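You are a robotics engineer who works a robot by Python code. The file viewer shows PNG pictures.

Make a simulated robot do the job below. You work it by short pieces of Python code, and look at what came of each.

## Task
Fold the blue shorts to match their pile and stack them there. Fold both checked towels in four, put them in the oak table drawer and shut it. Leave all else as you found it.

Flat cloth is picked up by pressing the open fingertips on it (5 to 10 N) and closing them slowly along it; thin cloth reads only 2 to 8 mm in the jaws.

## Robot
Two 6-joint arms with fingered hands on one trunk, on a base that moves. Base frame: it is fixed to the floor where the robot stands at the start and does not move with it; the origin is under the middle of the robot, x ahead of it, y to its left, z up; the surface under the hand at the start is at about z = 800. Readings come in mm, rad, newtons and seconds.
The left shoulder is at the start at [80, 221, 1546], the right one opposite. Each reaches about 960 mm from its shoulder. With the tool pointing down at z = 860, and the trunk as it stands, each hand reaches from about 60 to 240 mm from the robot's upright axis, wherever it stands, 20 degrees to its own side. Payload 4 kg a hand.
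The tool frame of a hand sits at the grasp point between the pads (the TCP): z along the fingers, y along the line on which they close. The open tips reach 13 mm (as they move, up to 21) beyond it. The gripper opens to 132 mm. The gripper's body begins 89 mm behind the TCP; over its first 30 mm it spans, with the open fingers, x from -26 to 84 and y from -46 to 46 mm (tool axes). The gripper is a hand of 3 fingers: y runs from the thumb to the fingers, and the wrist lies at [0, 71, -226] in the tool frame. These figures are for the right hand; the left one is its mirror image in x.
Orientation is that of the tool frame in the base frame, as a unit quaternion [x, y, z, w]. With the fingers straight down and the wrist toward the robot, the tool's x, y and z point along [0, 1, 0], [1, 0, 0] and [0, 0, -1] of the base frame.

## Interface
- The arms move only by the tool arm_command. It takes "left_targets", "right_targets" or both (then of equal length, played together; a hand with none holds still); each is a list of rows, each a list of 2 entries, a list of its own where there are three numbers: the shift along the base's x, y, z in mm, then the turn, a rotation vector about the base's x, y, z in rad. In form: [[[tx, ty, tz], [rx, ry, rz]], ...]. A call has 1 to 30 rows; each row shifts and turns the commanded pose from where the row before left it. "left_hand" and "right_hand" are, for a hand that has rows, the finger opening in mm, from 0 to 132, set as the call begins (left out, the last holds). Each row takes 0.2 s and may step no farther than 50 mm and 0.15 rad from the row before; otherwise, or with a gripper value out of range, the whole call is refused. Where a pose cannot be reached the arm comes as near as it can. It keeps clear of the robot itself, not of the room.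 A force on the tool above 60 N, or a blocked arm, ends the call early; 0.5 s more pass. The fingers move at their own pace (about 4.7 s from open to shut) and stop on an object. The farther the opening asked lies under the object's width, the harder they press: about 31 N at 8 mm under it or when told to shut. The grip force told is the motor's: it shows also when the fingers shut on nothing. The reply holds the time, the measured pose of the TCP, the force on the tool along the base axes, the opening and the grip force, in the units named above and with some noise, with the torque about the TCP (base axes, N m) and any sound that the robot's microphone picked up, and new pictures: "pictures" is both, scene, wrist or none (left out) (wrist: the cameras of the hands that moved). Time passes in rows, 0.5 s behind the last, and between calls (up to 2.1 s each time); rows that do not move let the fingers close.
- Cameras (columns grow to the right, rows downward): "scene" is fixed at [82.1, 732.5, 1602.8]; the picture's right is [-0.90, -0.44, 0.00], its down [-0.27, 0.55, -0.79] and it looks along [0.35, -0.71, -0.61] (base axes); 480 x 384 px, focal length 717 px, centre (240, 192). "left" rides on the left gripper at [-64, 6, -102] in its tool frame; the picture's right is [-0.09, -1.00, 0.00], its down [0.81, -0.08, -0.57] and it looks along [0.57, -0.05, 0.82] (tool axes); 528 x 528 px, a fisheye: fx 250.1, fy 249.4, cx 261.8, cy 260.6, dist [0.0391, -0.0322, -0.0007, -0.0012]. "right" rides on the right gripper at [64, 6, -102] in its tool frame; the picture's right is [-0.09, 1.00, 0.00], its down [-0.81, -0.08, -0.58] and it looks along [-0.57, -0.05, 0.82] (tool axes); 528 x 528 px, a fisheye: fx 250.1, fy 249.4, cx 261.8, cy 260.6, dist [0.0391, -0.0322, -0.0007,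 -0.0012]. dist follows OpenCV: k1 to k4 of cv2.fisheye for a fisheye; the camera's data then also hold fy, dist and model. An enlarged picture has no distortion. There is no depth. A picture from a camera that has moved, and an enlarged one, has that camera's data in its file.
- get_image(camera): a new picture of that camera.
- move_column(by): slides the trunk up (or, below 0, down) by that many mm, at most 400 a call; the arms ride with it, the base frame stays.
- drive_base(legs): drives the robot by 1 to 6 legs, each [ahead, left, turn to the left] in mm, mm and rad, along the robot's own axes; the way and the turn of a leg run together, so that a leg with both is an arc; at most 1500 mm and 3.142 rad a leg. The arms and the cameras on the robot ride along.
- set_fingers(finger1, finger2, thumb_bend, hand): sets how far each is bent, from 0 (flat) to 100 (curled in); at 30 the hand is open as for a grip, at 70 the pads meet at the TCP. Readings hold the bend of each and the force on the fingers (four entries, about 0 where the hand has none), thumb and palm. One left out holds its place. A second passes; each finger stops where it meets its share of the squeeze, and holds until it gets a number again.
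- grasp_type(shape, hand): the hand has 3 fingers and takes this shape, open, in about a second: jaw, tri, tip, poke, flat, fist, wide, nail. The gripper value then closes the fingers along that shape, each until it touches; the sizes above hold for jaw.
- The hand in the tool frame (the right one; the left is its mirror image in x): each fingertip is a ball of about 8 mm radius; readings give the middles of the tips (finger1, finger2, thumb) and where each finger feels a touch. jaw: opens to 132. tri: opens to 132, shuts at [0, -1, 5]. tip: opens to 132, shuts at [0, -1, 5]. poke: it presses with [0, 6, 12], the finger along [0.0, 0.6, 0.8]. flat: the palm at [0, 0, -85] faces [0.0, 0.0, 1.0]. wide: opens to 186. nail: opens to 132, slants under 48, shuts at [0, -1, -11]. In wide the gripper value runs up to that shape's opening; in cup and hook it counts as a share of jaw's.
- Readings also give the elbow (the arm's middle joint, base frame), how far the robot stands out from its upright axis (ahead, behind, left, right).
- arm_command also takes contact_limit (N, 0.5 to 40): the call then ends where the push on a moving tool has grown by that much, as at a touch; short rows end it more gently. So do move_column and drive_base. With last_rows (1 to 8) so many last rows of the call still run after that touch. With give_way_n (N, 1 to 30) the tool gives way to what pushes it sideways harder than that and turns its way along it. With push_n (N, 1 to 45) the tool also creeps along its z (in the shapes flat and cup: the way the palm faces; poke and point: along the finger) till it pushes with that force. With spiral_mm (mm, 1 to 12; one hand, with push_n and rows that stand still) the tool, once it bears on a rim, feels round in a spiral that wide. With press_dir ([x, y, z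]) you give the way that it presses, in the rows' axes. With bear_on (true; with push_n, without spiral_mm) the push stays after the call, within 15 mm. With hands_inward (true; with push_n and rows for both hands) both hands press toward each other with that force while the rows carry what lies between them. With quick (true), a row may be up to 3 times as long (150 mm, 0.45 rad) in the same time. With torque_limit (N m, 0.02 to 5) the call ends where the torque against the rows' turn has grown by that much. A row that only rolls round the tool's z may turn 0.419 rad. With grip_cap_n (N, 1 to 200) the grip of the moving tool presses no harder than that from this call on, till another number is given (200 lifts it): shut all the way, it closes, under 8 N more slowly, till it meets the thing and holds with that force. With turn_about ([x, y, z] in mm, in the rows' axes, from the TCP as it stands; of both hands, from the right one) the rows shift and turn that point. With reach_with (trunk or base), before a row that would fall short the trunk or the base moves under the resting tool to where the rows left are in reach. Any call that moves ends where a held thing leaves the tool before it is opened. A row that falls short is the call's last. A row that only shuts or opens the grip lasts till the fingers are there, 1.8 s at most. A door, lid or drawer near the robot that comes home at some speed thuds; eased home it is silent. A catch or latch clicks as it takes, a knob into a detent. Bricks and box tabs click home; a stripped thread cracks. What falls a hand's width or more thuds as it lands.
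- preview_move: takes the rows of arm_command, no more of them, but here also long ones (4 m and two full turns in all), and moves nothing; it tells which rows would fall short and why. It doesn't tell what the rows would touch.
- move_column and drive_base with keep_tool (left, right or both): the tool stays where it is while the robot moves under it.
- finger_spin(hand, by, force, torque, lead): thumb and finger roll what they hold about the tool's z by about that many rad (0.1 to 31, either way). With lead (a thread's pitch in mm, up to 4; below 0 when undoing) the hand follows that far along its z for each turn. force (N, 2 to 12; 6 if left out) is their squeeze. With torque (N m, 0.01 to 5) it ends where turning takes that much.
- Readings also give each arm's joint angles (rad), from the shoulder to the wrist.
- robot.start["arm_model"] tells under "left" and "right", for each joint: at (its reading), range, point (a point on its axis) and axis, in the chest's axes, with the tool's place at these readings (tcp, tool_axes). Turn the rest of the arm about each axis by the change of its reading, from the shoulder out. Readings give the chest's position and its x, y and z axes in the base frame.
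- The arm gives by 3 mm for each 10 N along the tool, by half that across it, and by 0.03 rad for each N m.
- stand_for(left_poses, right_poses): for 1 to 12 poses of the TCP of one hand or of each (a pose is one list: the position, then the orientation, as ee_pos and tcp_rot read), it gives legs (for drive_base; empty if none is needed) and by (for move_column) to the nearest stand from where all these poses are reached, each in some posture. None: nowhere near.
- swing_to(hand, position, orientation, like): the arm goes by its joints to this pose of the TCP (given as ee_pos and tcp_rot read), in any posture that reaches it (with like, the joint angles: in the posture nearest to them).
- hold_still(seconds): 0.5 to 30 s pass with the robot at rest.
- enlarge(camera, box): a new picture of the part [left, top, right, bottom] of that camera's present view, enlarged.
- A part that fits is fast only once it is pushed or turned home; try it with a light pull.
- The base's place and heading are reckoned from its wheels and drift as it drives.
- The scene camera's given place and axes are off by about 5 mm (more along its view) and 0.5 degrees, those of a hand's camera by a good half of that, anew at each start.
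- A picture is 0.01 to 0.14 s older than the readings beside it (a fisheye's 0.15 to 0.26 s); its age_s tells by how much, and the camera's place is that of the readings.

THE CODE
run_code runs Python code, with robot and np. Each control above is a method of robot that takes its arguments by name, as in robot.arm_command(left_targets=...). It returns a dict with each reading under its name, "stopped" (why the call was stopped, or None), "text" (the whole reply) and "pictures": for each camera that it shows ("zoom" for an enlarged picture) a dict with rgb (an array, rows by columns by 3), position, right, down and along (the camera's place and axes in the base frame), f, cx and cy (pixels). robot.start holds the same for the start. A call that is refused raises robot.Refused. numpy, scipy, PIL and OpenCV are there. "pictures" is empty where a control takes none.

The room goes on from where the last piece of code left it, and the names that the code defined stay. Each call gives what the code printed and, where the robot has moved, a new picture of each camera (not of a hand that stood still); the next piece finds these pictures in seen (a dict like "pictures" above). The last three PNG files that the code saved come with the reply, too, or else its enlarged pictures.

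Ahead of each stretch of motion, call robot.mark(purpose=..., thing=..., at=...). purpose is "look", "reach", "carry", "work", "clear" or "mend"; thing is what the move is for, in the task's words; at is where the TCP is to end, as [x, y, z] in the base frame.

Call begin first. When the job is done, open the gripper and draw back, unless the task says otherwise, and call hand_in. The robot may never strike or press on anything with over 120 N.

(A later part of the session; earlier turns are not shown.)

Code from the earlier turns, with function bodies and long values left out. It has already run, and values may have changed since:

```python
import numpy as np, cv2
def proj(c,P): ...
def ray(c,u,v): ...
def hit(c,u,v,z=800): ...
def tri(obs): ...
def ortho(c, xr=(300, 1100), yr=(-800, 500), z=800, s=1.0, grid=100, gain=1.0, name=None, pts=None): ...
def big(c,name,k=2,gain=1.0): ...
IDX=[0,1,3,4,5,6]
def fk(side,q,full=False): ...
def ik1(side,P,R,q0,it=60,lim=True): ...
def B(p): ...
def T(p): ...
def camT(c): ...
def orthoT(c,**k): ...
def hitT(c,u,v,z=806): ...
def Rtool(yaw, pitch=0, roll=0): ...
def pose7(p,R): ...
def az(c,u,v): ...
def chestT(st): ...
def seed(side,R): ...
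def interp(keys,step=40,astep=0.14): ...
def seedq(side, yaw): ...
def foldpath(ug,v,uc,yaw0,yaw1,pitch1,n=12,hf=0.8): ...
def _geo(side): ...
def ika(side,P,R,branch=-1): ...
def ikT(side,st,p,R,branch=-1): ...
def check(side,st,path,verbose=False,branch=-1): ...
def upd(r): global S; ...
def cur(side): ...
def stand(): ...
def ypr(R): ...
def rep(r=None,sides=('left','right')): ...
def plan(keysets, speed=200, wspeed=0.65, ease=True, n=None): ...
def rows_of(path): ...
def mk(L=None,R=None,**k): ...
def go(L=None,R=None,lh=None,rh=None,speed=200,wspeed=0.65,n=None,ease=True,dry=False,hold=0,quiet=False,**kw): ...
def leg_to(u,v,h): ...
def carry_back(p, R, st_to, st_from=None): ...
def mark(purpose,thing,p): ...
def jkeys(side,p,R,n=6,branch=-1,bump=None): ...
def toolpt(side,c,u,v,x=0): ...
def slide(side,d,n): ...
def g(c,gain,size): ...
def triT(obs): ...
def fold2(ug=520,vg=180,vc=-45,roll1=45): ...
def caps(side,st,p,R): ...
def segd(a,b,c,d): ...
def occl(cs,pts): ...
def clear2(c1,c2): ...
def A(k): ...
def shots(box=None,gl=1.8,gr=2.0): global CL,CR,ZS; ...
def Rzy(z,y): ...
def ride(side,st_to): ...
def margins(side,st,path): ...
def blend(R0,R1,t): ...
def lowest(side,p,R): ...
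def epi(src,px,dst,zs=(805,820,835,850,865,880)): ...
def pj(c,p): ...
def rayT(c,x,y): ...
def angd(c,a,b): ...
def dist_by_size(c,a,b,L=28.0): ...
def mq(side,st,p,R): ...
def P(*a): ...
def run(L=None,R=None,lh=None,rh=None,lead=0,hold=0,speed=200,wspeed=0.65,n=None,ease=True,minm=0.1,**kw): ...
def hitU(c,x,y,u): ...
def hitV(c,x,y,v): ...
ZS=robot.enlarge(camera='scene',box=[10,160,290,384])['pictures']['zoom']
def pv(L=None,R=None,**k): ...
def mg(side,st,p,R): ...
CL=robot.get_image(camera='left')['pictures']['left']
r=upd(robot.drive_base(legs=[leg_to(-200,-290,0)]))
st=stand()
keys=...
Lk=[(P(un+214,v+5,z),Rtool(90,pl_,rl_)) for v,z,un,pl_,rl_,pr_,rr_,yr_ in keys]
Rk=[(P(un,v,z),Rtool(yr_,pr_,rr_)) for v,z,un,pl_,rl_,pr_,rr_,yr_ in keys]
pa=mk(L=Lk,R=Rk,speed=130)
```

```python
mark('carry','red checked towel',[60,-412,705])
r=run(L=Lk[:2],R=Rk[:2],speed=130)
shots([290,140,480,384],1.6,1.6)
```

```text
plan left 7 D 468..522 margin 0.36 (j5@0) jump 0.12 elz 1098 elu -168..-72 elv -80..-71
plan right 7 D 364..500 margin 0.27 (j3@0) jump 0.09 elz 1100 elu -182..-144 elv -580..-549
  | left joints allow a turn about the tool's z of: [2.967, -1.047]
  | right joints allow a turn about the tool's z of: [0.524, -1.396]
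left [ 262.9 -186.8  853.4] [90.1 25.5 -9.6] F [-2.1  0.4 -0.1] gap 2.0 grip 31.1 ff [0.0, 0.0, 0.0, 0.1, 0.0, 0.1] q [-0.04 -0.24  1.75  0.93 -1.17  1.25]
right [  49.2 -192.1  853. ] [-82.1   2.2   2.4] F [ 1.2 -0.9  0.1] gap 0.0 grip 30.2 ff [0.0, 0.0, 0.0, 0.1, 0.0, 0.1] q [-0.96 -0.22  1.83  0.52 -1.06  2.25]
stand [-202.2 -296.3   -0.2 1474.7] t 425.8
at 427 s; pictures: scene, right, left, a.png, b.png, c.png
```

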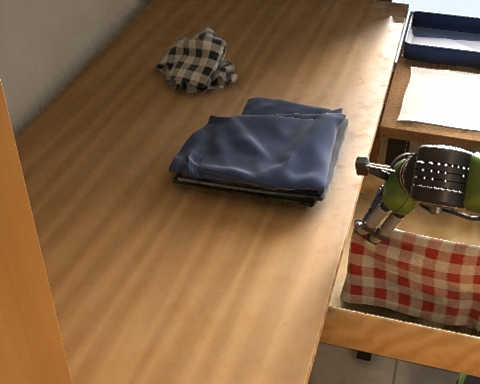

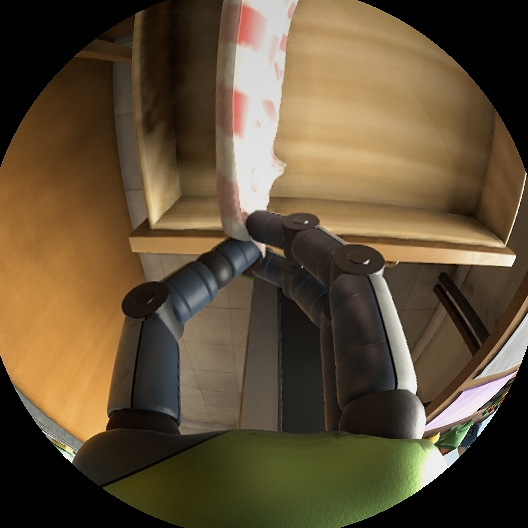

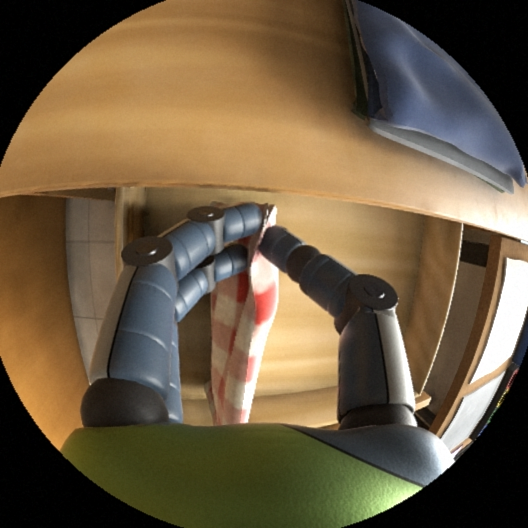

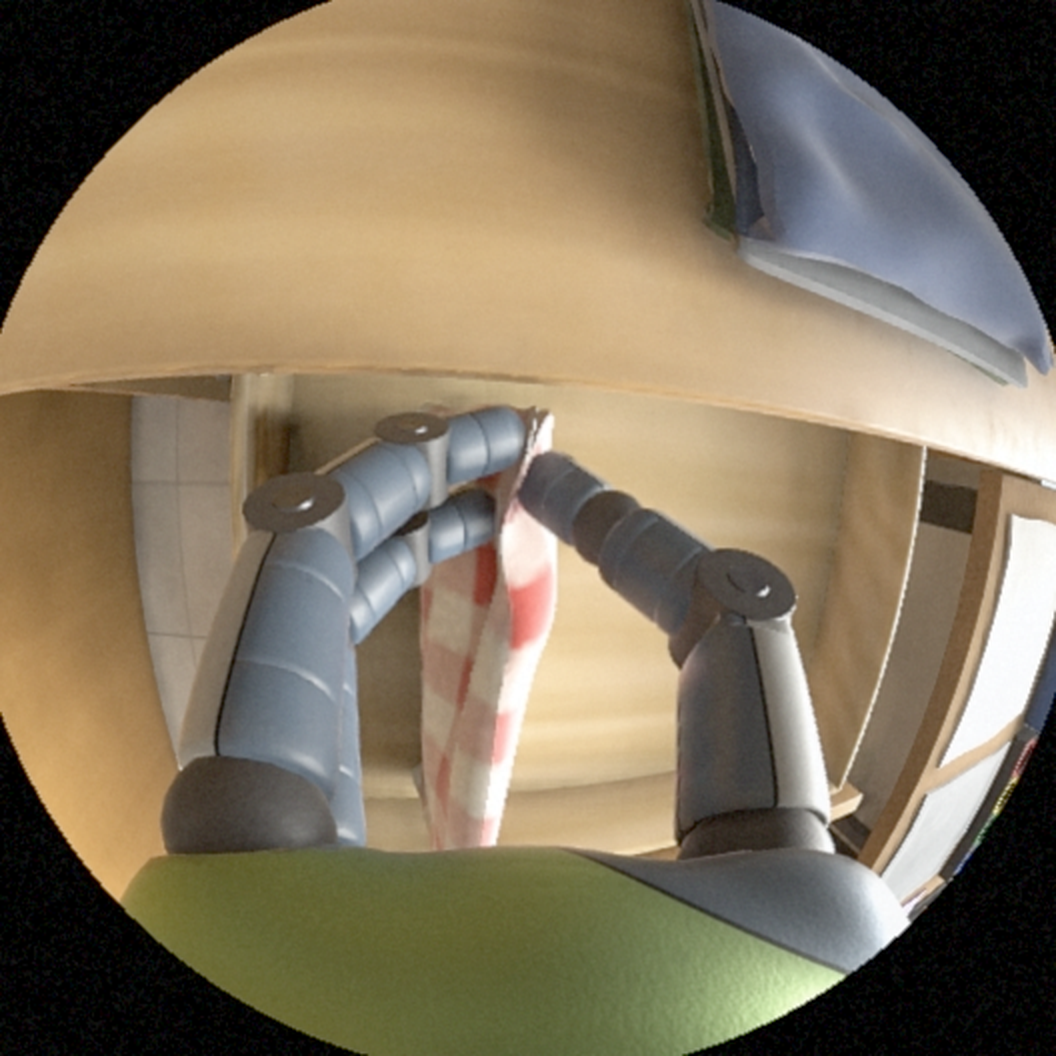

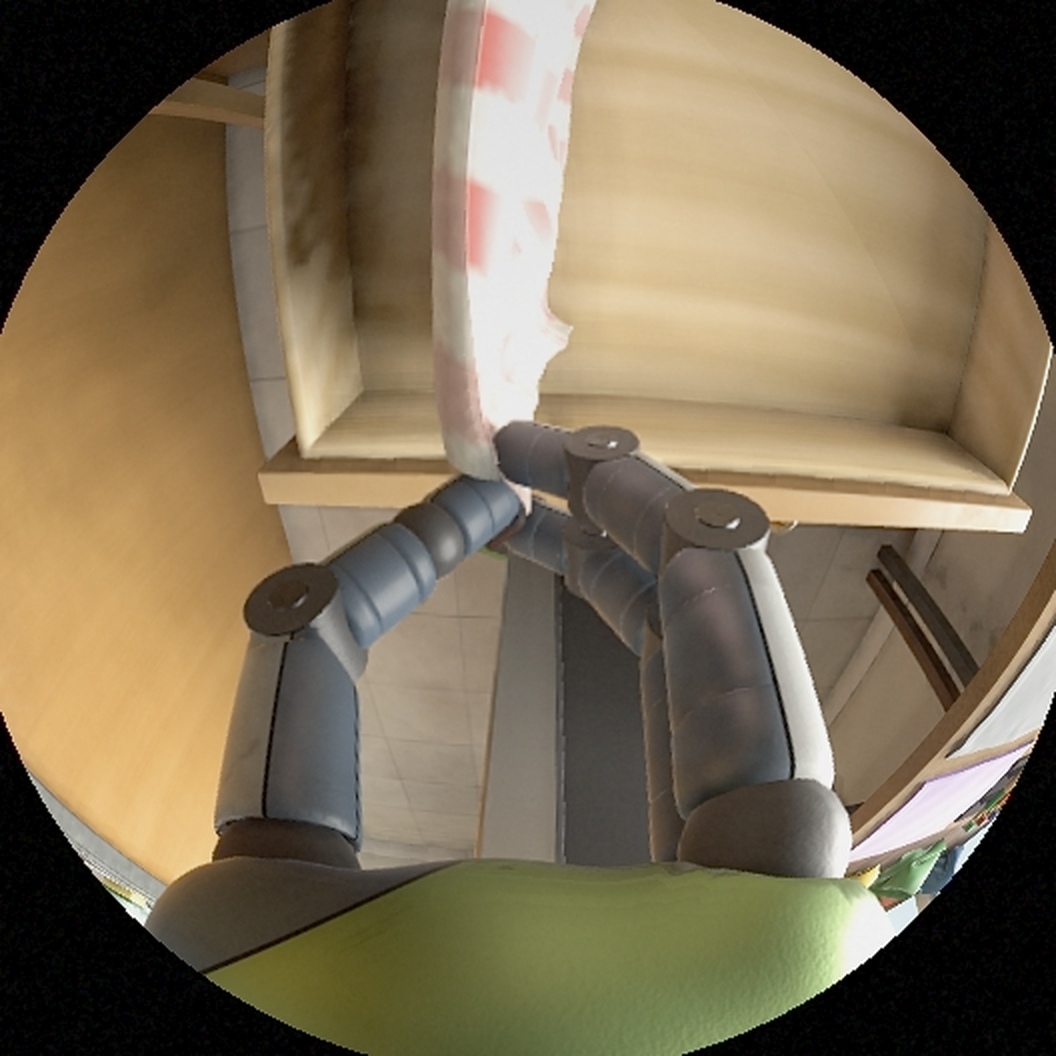

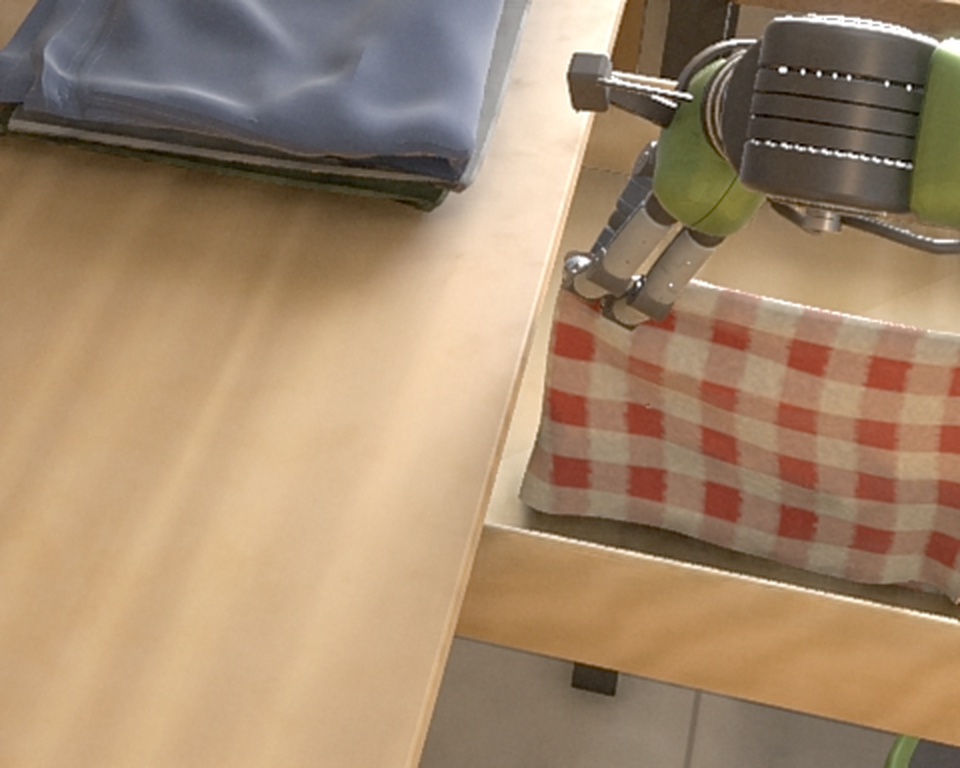

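```python
import inspect
print(stand())
for s in ('left','right'):
    p,R=cur(s); print(s,np.round(p),np.round(ypr(R),1))
for k in Lk: print('L',np.round(k[0]),np.round(ypr(k[1]),1))
for k in Rk: print('R',np.round(k[0]),np.round(ypr(k[1]),1))
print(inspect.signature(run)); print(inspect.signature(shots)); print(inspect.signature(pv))
print(pv(Lk[2:],Rk[2:],speed=130))
shots()
```

```text
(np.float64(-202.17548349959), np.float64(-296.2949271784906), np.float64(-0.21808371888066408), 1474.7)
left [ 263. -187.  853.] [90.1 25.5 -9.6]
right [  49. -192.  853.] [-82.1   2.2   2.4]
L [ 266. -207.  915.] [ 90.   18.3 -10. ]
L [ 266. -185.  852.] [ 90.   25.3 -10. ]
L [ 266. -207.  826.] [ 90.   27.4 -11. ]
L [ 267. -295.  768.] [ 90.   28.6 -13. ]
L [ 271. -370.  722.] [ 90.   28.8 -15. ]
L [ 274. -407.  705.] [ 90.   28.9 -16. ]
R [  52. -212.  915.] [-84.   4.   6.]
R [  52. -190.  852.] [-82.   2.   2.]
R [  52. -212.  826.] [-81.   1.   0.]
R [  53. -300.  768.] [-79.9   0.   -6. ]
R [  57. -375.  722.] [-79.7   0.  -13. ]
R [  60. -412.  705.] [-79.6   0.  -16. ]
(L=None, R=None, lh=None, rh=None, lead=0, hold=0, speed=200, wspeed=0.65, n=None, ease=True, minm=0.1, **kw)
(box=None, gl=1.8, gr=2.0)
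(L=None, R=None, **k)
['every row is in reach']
at 427 s; pictures: scene, a.png, b.png, c.png
```

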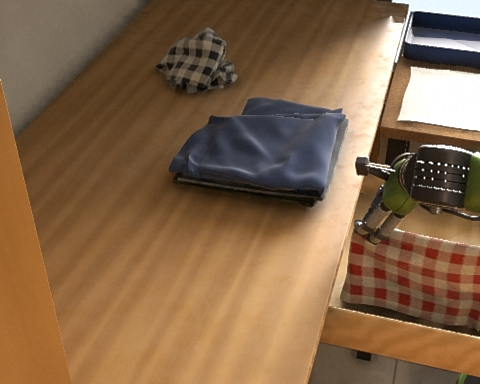

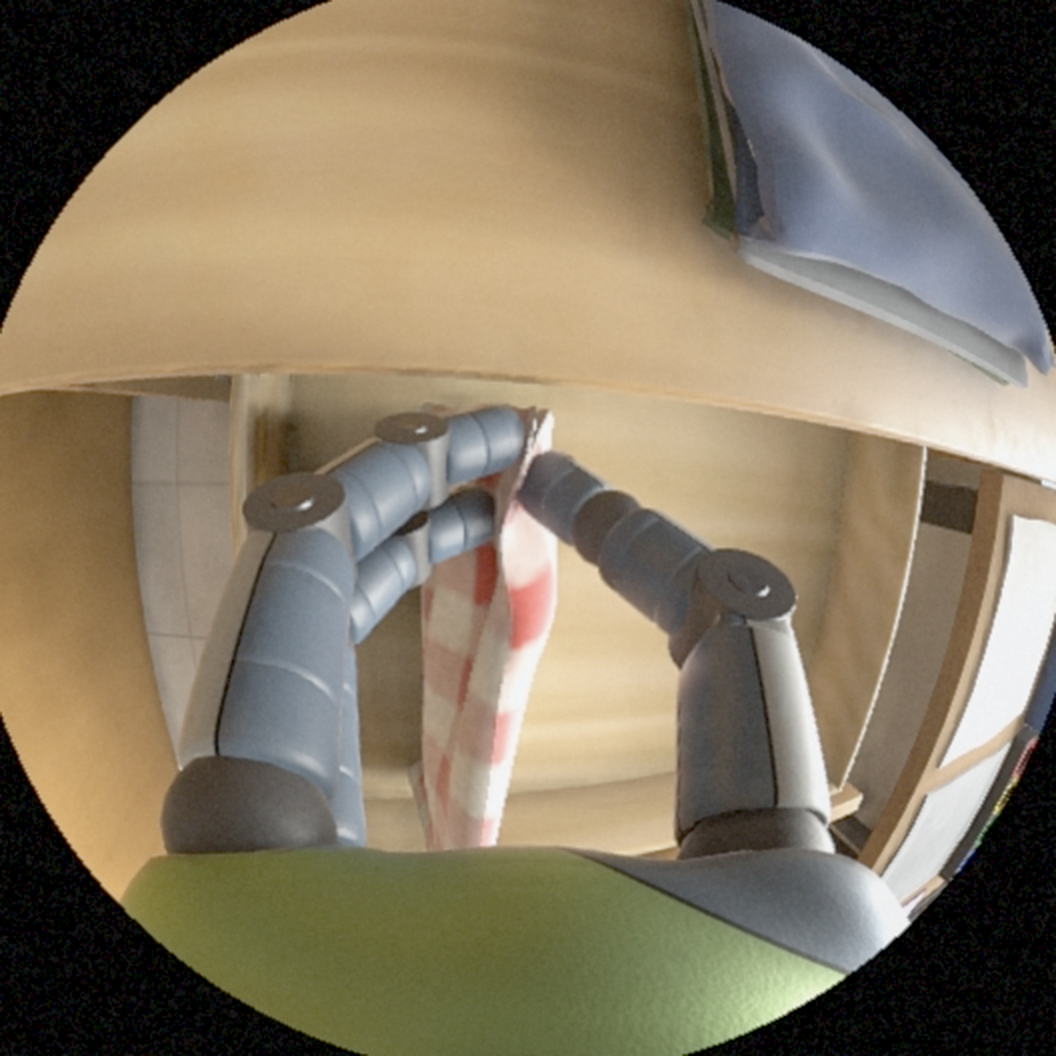

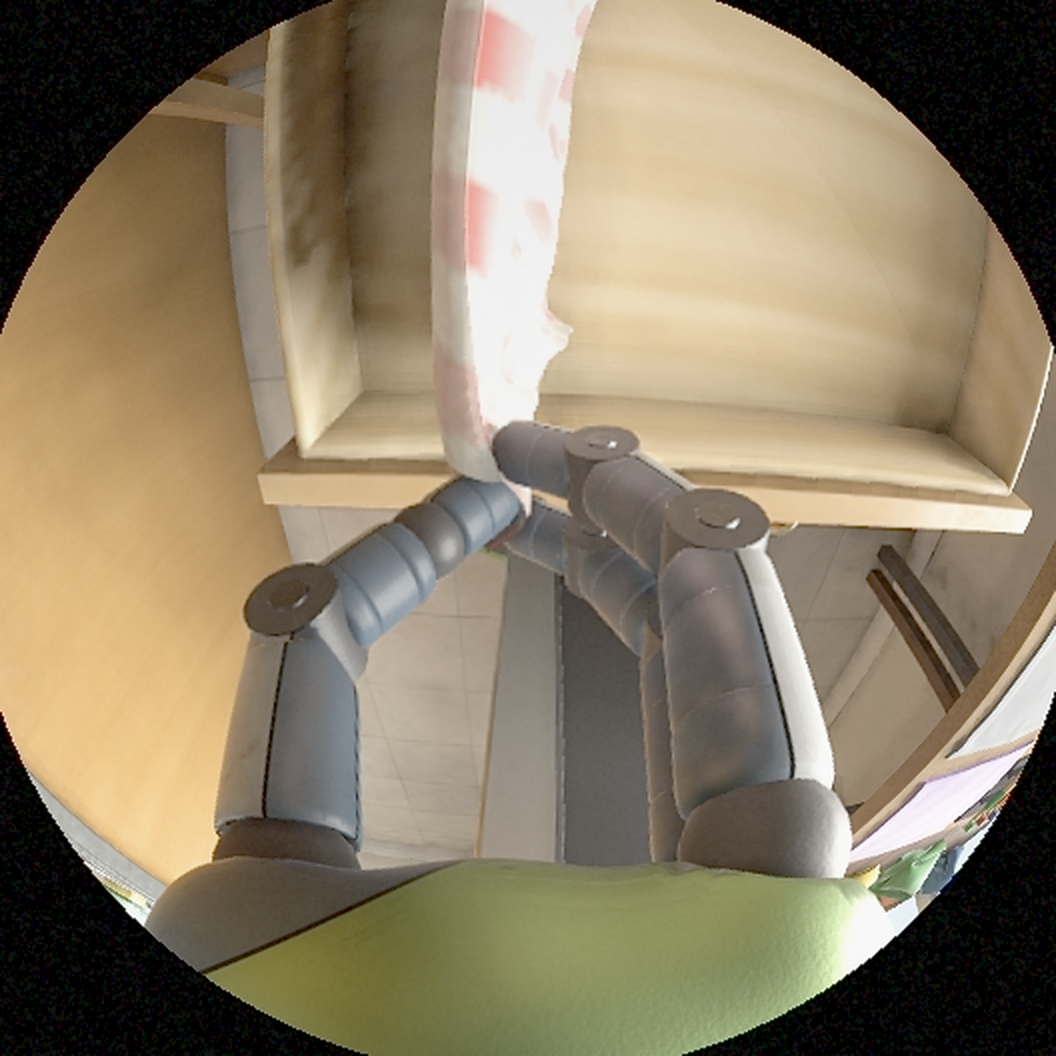

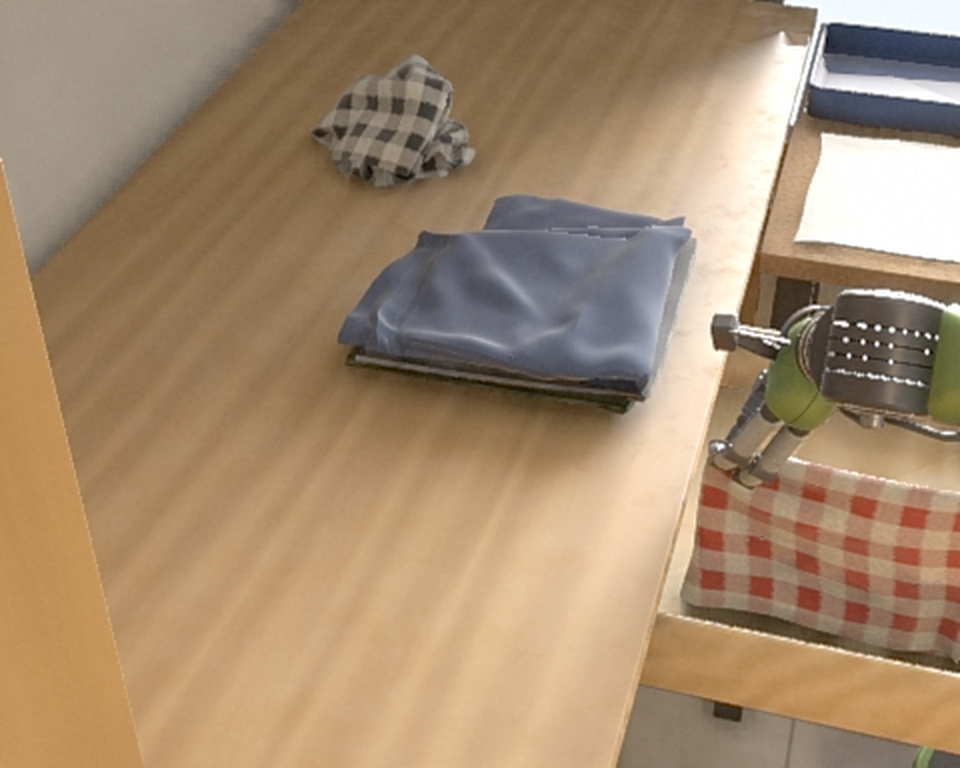

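```python
for p,R in Lk[2:]:
    p=np.array(p)
    pts={'cam':[-64,6,-102],'camout':[-84,6,-110],'bodyA':[-84,46,-89],'bodyB':[-84,-46,-89],'bodyC':[-28,-46,-89],'tipf':[-20,8,5],'knuck':[-28,46,-50],'th':[-12,-46,-50]}
    print(np.round(p),{k:tuple(int(x) for x in (p+R@np.array(v))) for k,v in pts.items()})
for p,R in Rk[2:]:
    p=np.array(p)
    pts={'cam':[64,6,-102],'bodyA':[-28,46,-89],'bodyB':[-28,-46,-89],'knuck':[-28,46,-50],'knuck2':[28,46,-50],'th':[-12,-46,-50]}
    print(np.round(p),{k:tuple(int(x) for x in (p+R@np.array(v))) for k,v in pts.items()})
# table edge seen from left camera
for x,y in [(200,375),(420,370),(650,392),(850,430)]:
    print('edge',np.round(hitT(CL,x/2,y/2,801)))
for x,y in [(300,456),(420,457),(700,470),(1010,492)]:
    print('front inner top',np.round(hitT(CR,x/2,y/2,768)))
for x,y in [(1010,485),(1030,410),(1048,350)]:
    print('right wall',np.round(hitT(CR,x/2,y/2,757)))
for x,y in [(922,450),(905,600),(845,790)]:
    print('right wall L',np.round(hitT(CL,x/2,y/2,757)))
```

```text
[ 266. -207.  826.] {'cam': (276, -178, 942), 'camout': (290, -175, 958), 'bodyA': (300, -139, 932), 'bodyB': (300, -229, 950), 'bodyC': (250, -234, 925), 'tipf': (286, -198, 829), 'knuck': (268, -150, 873), 'th': (253, -242, 883)}
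[ 267. -295.  768.] {'cam': (275, -262, 883), 'camout': (289, -258, 899), 'bodyA': (299, -223, 872), 'bodyB': (299, -313, 893), 'bodyC': (249, -319, 867), 'tipf': (287, -286, 771), 'knuck': (268, -237, 813), 'th': (254, -328, 826)}
[ 271. -370.  722.] {'cam': (279, -333, 836), 'camout': (293, -328, 852), 'bodyA': (303, -295, 824), 'bodyB': (303, -383, 847), 'bodyC': (253, -390, 822), 'tipf': (291, -360, 724), 'knuck': (272, -310, 765), 'th': (258, -401, 781)}
[ 274. -407.  705.] {'cam': (282, -368, 818), 'camout': (296, -363, 834), 'bodyA': (306, -330, 805), 'bodyB': (306, -418, 831), 'bodyC': (256, -425, 805), 'tipf': (294, -397, 707), 'knuck': (275, -346, 747), 'th': (261, -437, 765)}
[  52. -212.  826.] {'cam': (114, -207, 929), 'bodyA': (29, -261, 914), 'bodyB': (15, -170, 914), 'knuck': (30, -261, 875), 'knuck2': (85, -253, 876), 'th': (32, -168, 875)}
[  53. -300.  768.] {'cam': (117, -284, 868), 'bodyA': (33, -340, 861), 'bodyB': (17, -250, 852), 'knuck': (33, -344, 822), 'knuck2': (88, -334, 821), 'th': (33, -251, 813)}
[  57. -375.  722.] {'cam': (121, -346, 820), 'bodyA': (37, -403, 820), 'bodyB': (21, -315, 799), 'knuck': (37, -412, 782), 'knuck2': (92, -403, 779), 'th': (37, -321, 760)}
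[  60. -412.  705.] {'cam': (124, -378, 801), 'bodyA': (40, -435, 804), 'bodyB': (24, -348, 779), 'knuck': (40, -446, 766), 'knuck2': (95, -437, 764), 'th': (40, -356, 741)}
edge [292. -81. 801.]
edge [ 296. -158.  801.]
edge [ 297. -241.  801.]
edge [ 298. -350.  801.]
front inner top [ 16. -89. 768.]
front inner top [  17. -146.  768.]
front inner top [  20. -266.  768.]
front inner top [  29. -478.  768.]
right wall [  29. -491.  757.]
right wall [  80. -483.  757.]
right wall [ 120. -487.  757.]
right wall L [ 302. -484.  757.]
right wall L [ 194. -497.  757.]
right wall L [  21. -505.  757.]
at 427 s; pictures: none, as the robot has not moved
```

```python
mark('carry','red checked towel',Rk[-1][0])
r=run(L=Lk[2:],R=Rk[2:],speed=130)
rep(r,('left','right'))
shots(gl=1.6,gr=1.5)
```

```text
plan left 12 D 519..696 margin 0.82 (j3@0) jump 0.16 elz 1097 elu -172..-35 elv -138..-70
plan right 12 D 500..577 margin 0.75 (j3@0) jump 0.06 elz 1100 elu -195..-147 elv -566..-551
  | left joints allow a turn about the tool's z of: [2.967, -0.349]
  | right joints allow a turn about the tool's z of: [0.873, -1.396]
left [ 274.4 -408.2  707.7] [ 89.7  29.  -15.9] F [-4.  4. 11.] gap 2.7 grip 30.6 ff [0.0, 0.0, 0.0, 0.0, 0.0, 0.0] q [-0.64  0.19  0.75  1.73 -0.46  0.59]
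right [  60.2 -411.8  705.8] [-79.8   0.2 -15.9] F [3.2 0.4 2.5] gap 0.0 grip 31.2 ff [0.0, 0.0, 0.0, 0.0, 0.1, 0.1] q [-0.47 -0.33  1.51  0.46 -1.13  1.69]
stand [-202.3 -296.2   -0.2 1474.8] t 429.7
  | left joints allow a turn about the tool's z of: [2.967, -0.349]
  | right joints allow a turn about the tool's z of: [0.873, -1.396]
left [ 274.4 -408.2  707.7] [ 89.7  29.  -15.9] F [-4.  4. 11.] gap 2.7 grip 30.6 ff [0.0, 0.0, 0.0, 0.0, 0.0, 0.0] q [-0.64  0.19  0.75  1.73 -0.46  0.59]
right [  60.2 -411.8  705.8] [-79.8   0.2 -15.9] F [3.2 0.4 2.5] gap 0.0 grip 31.2 ff [0.0, 0.0, 0.0, 0.0, 0.1, 0.1] q [-0.47 -0.33  1.51  0.46 -1.13  1.69]
stand [-202.3 -296.2   -0.2 1474.8] t 429.7
at 430 s; pictures: scene, right, left, a.png, b.png, c.png
```

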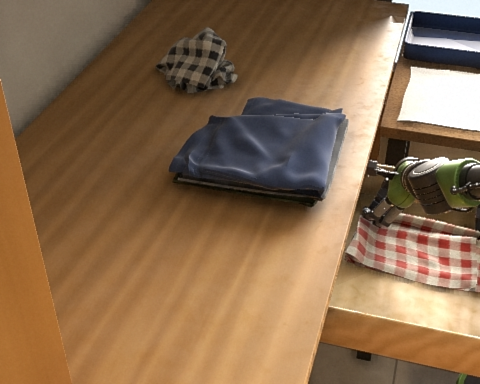

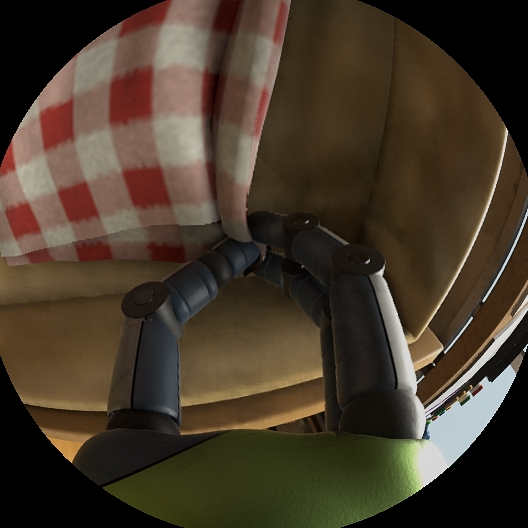

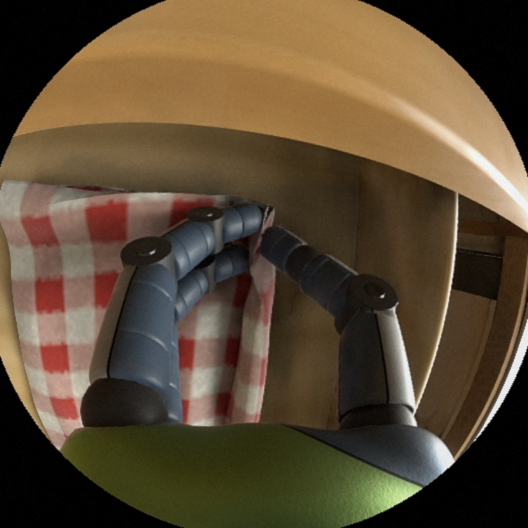

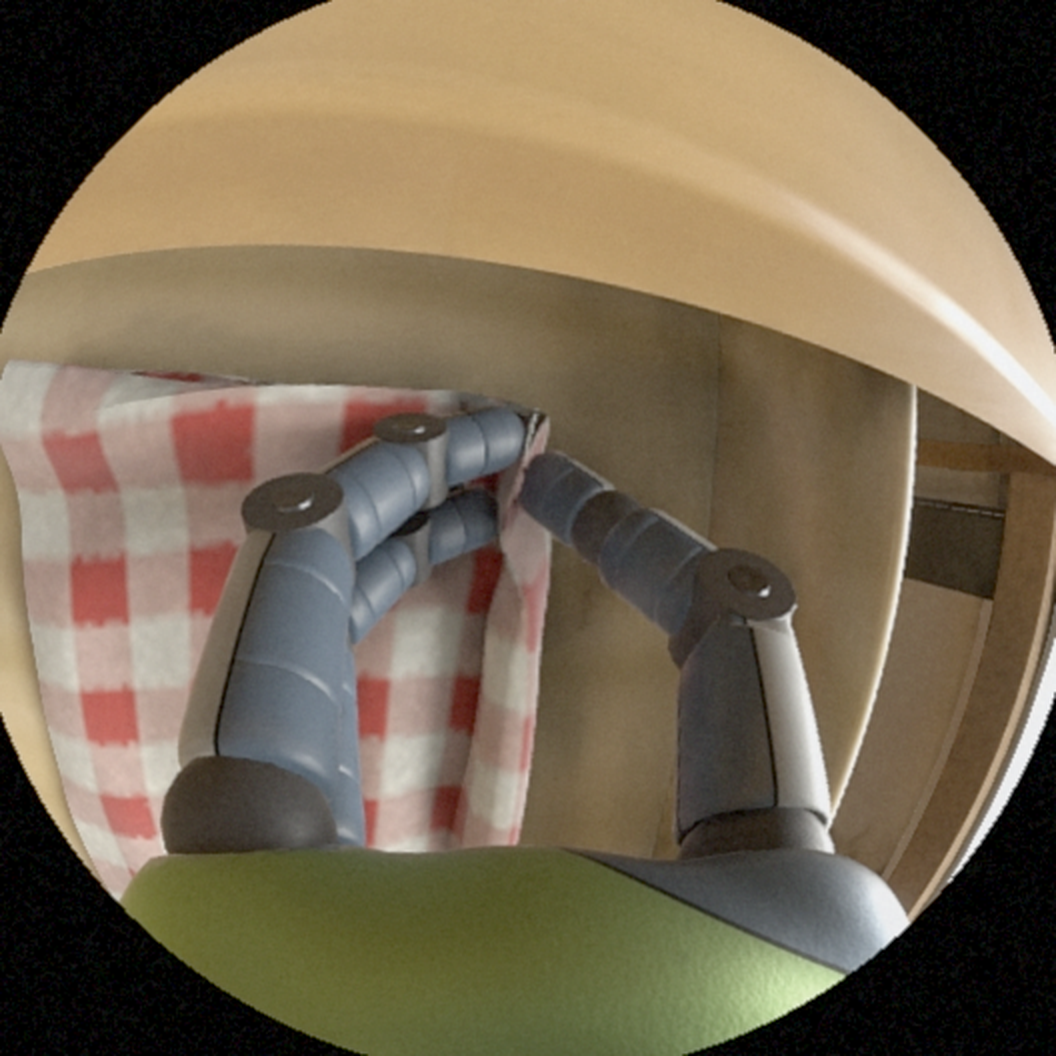

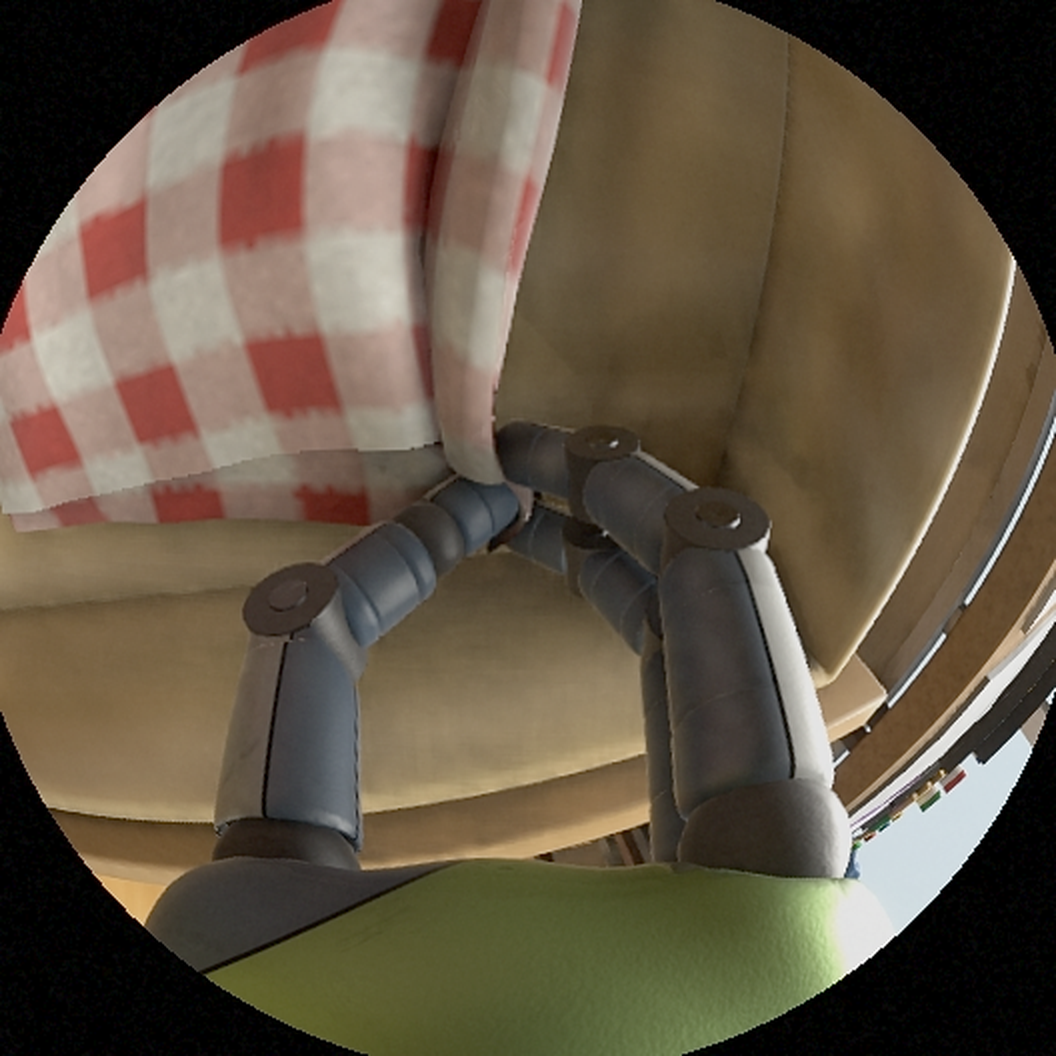

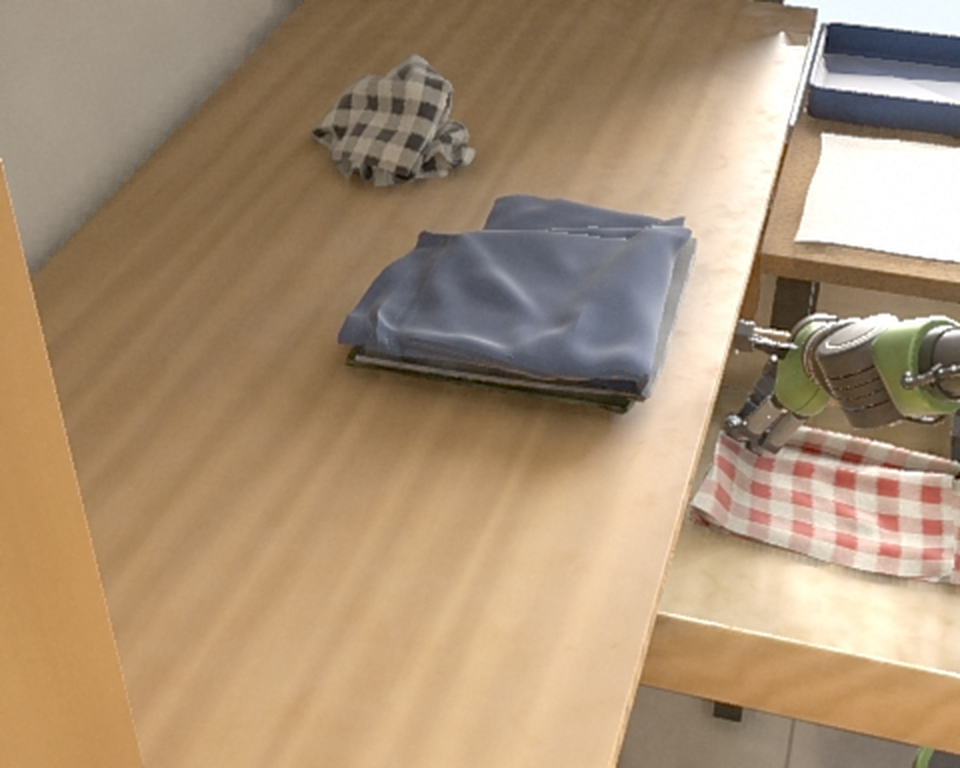

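```python
pl,Rl=cur('left'); pr,Rr=cur('right')
Lq=[(P(268,-411,711),Rl),(P(266,-428,714),Rl),(P(258,-436,745),Rl),(P(240,-425,850),Rtool(90,24,-10))]
Rq=[(P(61,-415,707),Rr),(P(62,-431,710),Rr),(P(66,-438,745),Rr),(P(70,-432,850),Rtool(-82,2,-8))]
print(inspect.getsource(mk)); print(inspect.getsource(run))
print(pv(Lq,Rq,speed=130))
```

```text
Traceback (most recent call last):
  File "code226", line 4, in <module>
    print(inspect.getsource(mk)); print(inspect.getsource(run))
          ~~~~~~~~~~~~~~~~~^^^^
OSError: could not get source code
at 430 s; pictures: none, as the robot has not moved
```

```python
print(pv(Lq,Rq,speed=110))
mark('clear','red checked towel',Rq[-1][0])
r=run(L=Lq,R=Rq,lh=26,rh=26,lead=4,speed=110)
shots(gl=1.6,gr=1.5)
```

```text
['every row is in reach']
plan left 9 D 566..694 margin 1.02 (j3@9) jump 0.26 elz 1098 elu -104..-37 elv -141..-92
plan right 9 D 440..576 margin 0.51 (j5@9) jump 0.09 elz 1107 elu -259..-196 elv -555..-551
  | left joints allow a turn about the tool's z of: [2.793, -0.349]
  | right joints allow a turn about the tool's z of: [1.047, -0.698]
left [ 240.9 -423.8  846.4] [ 90.3  24.  -10.3] F [-1.1  0.1 -0.7] gap 26.5 grip 0.2 ff [0.0, 0.1, 0.0, 0.0, 0.0, 0.0] q [-0.74 -0.03  1.53  0.59 -0.68  1.89]
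right [  70.9 -432.1  848.7] [-81.5   1.8  -8.2] F [-0.3  0.2  0.2] gap 25.8 grip 0.0 ff [0.0, 0.0, 0.0, 0.0, 0.0, 0.1] q [-0.23 -0.48  2.04  0.55 -1.51  1.63]
stand [-202.2 -296.3   -0.2 1474.7] t 434.6
at 435 s; pictures: scene, right, left, a.png, b.png, c.png
```

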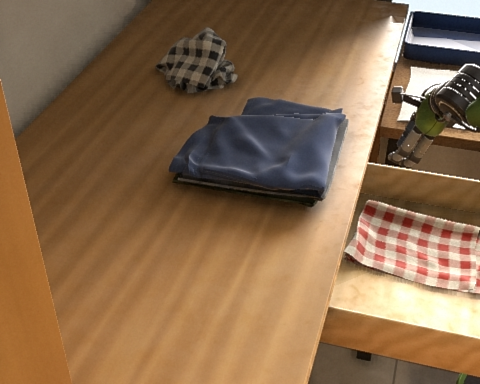

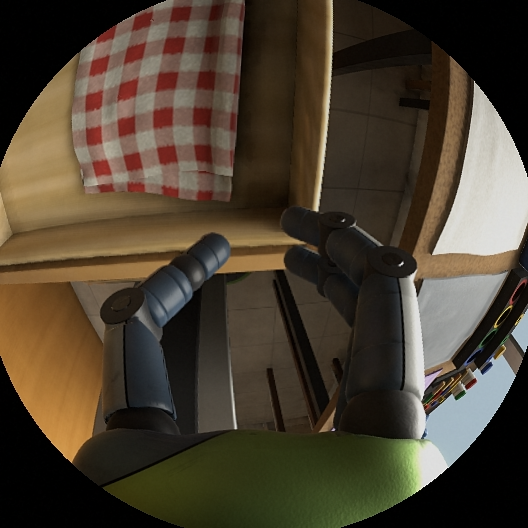

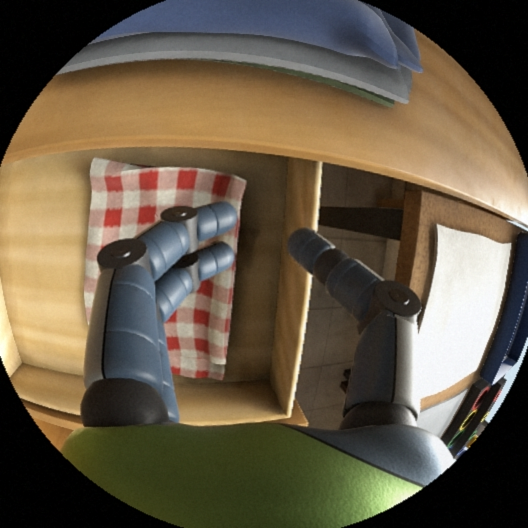

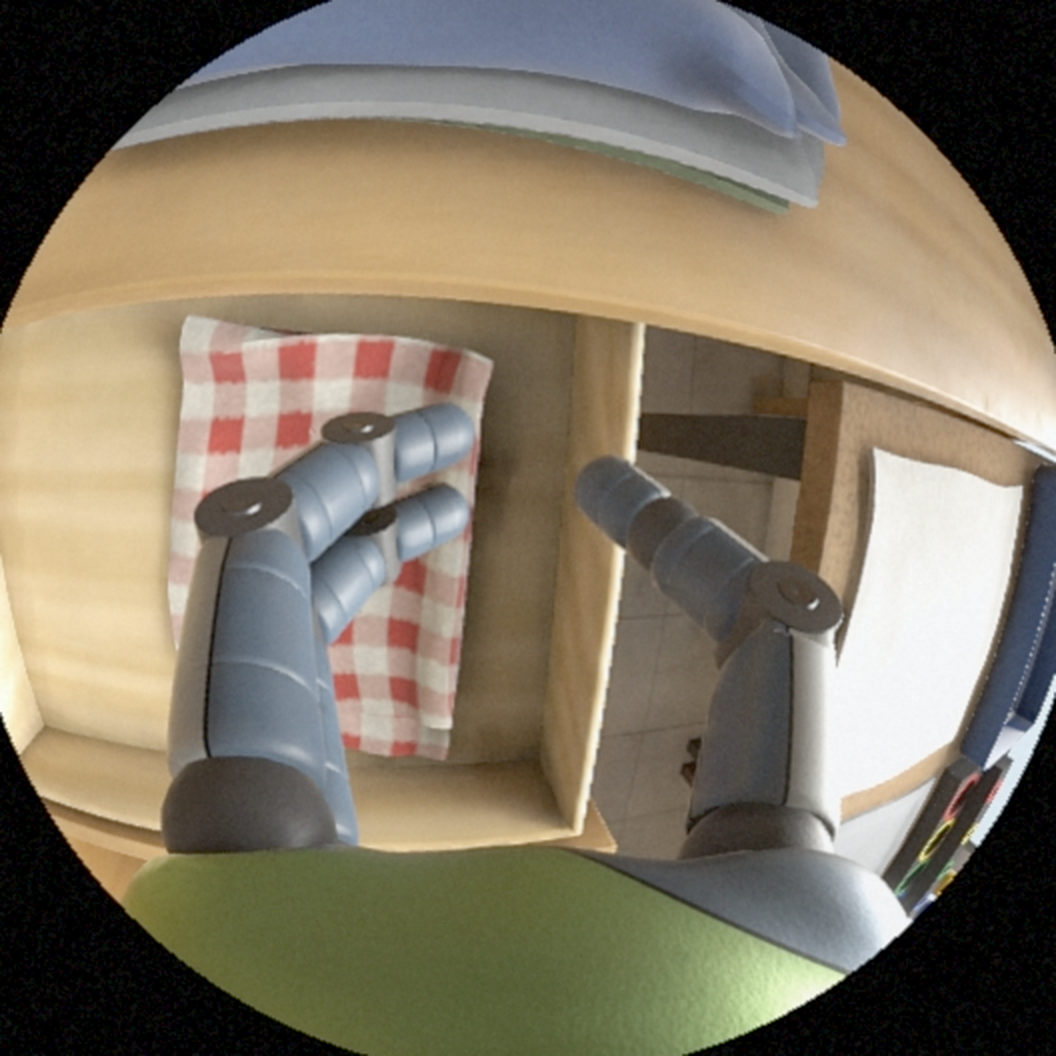

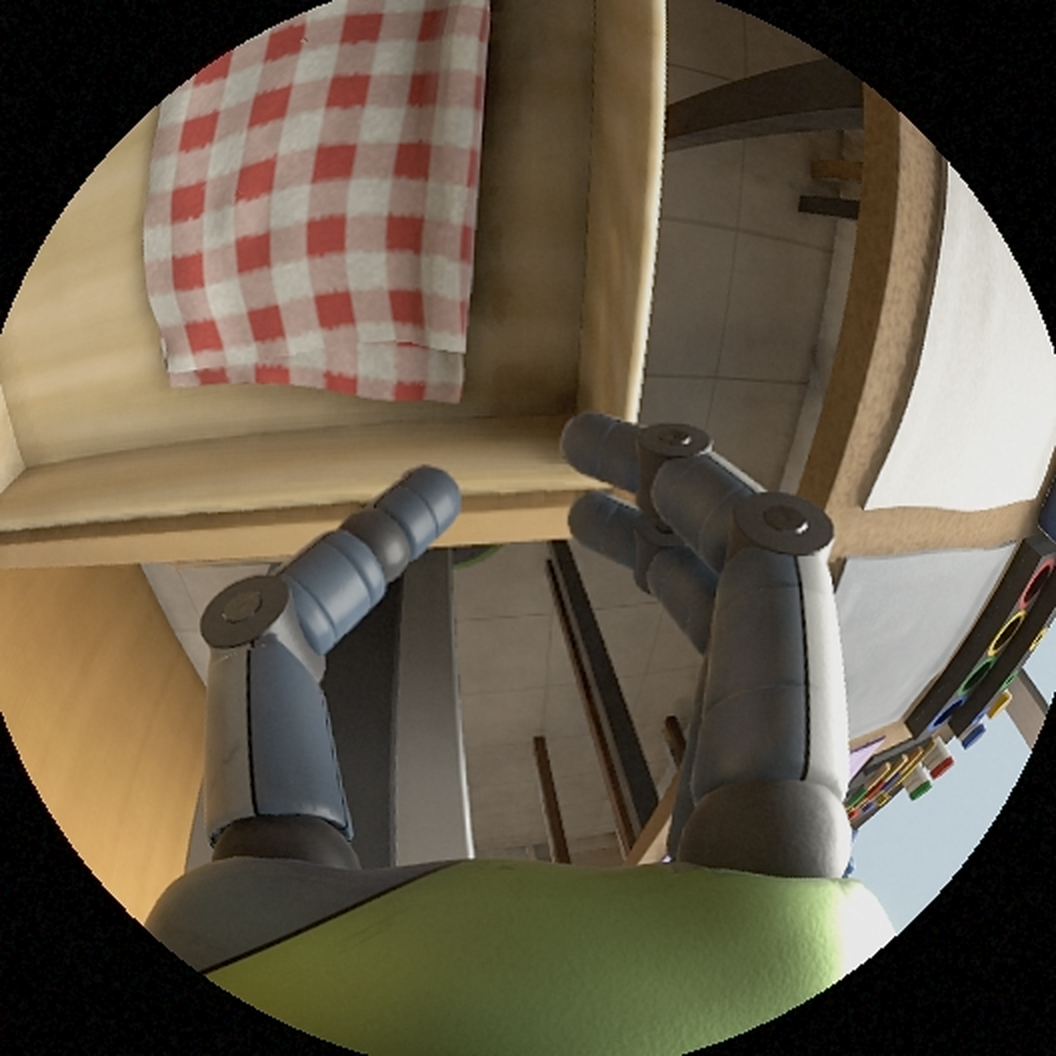

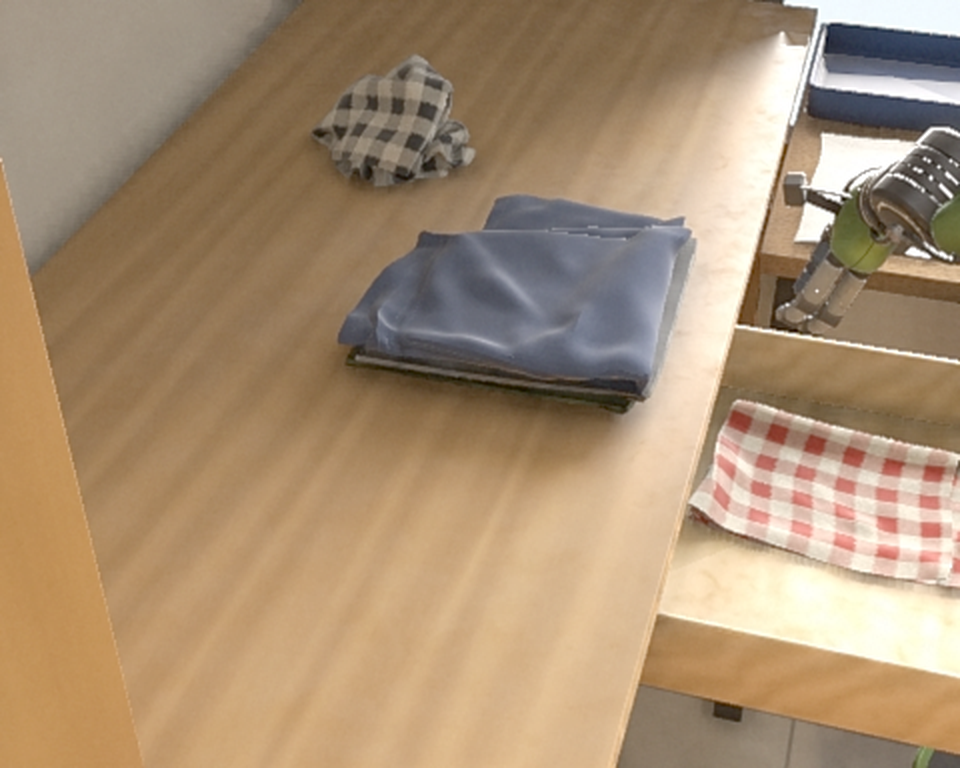

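```python
for x,y in [(187,318),(493,360),(445,757),(170,590)]:
    print('L',np.round(hitT(CL,x/2,y/2,685)))
for x,y in [(170,387),(460,402),(462,352),(145,230)]:
    print('R',np.round(hitT(CR,x/2,y/2,685)))
z=robot.enlarge(camera='scene',box=[150,18,250,98])['pictures']['zoom']
print(z['rgb'].shape)
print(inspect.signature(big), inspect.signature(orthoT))
big(z,'a.png',2,1.8)
ZB0=z
```

```text
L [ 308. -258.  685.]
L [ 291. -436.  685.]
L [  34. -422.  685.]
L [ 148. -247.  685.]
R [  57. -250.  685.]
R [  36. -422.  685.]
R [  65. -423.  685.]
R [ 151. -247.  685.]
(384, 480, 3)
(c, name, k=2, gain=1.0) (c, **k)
at 435 s; pictures: a.png
```

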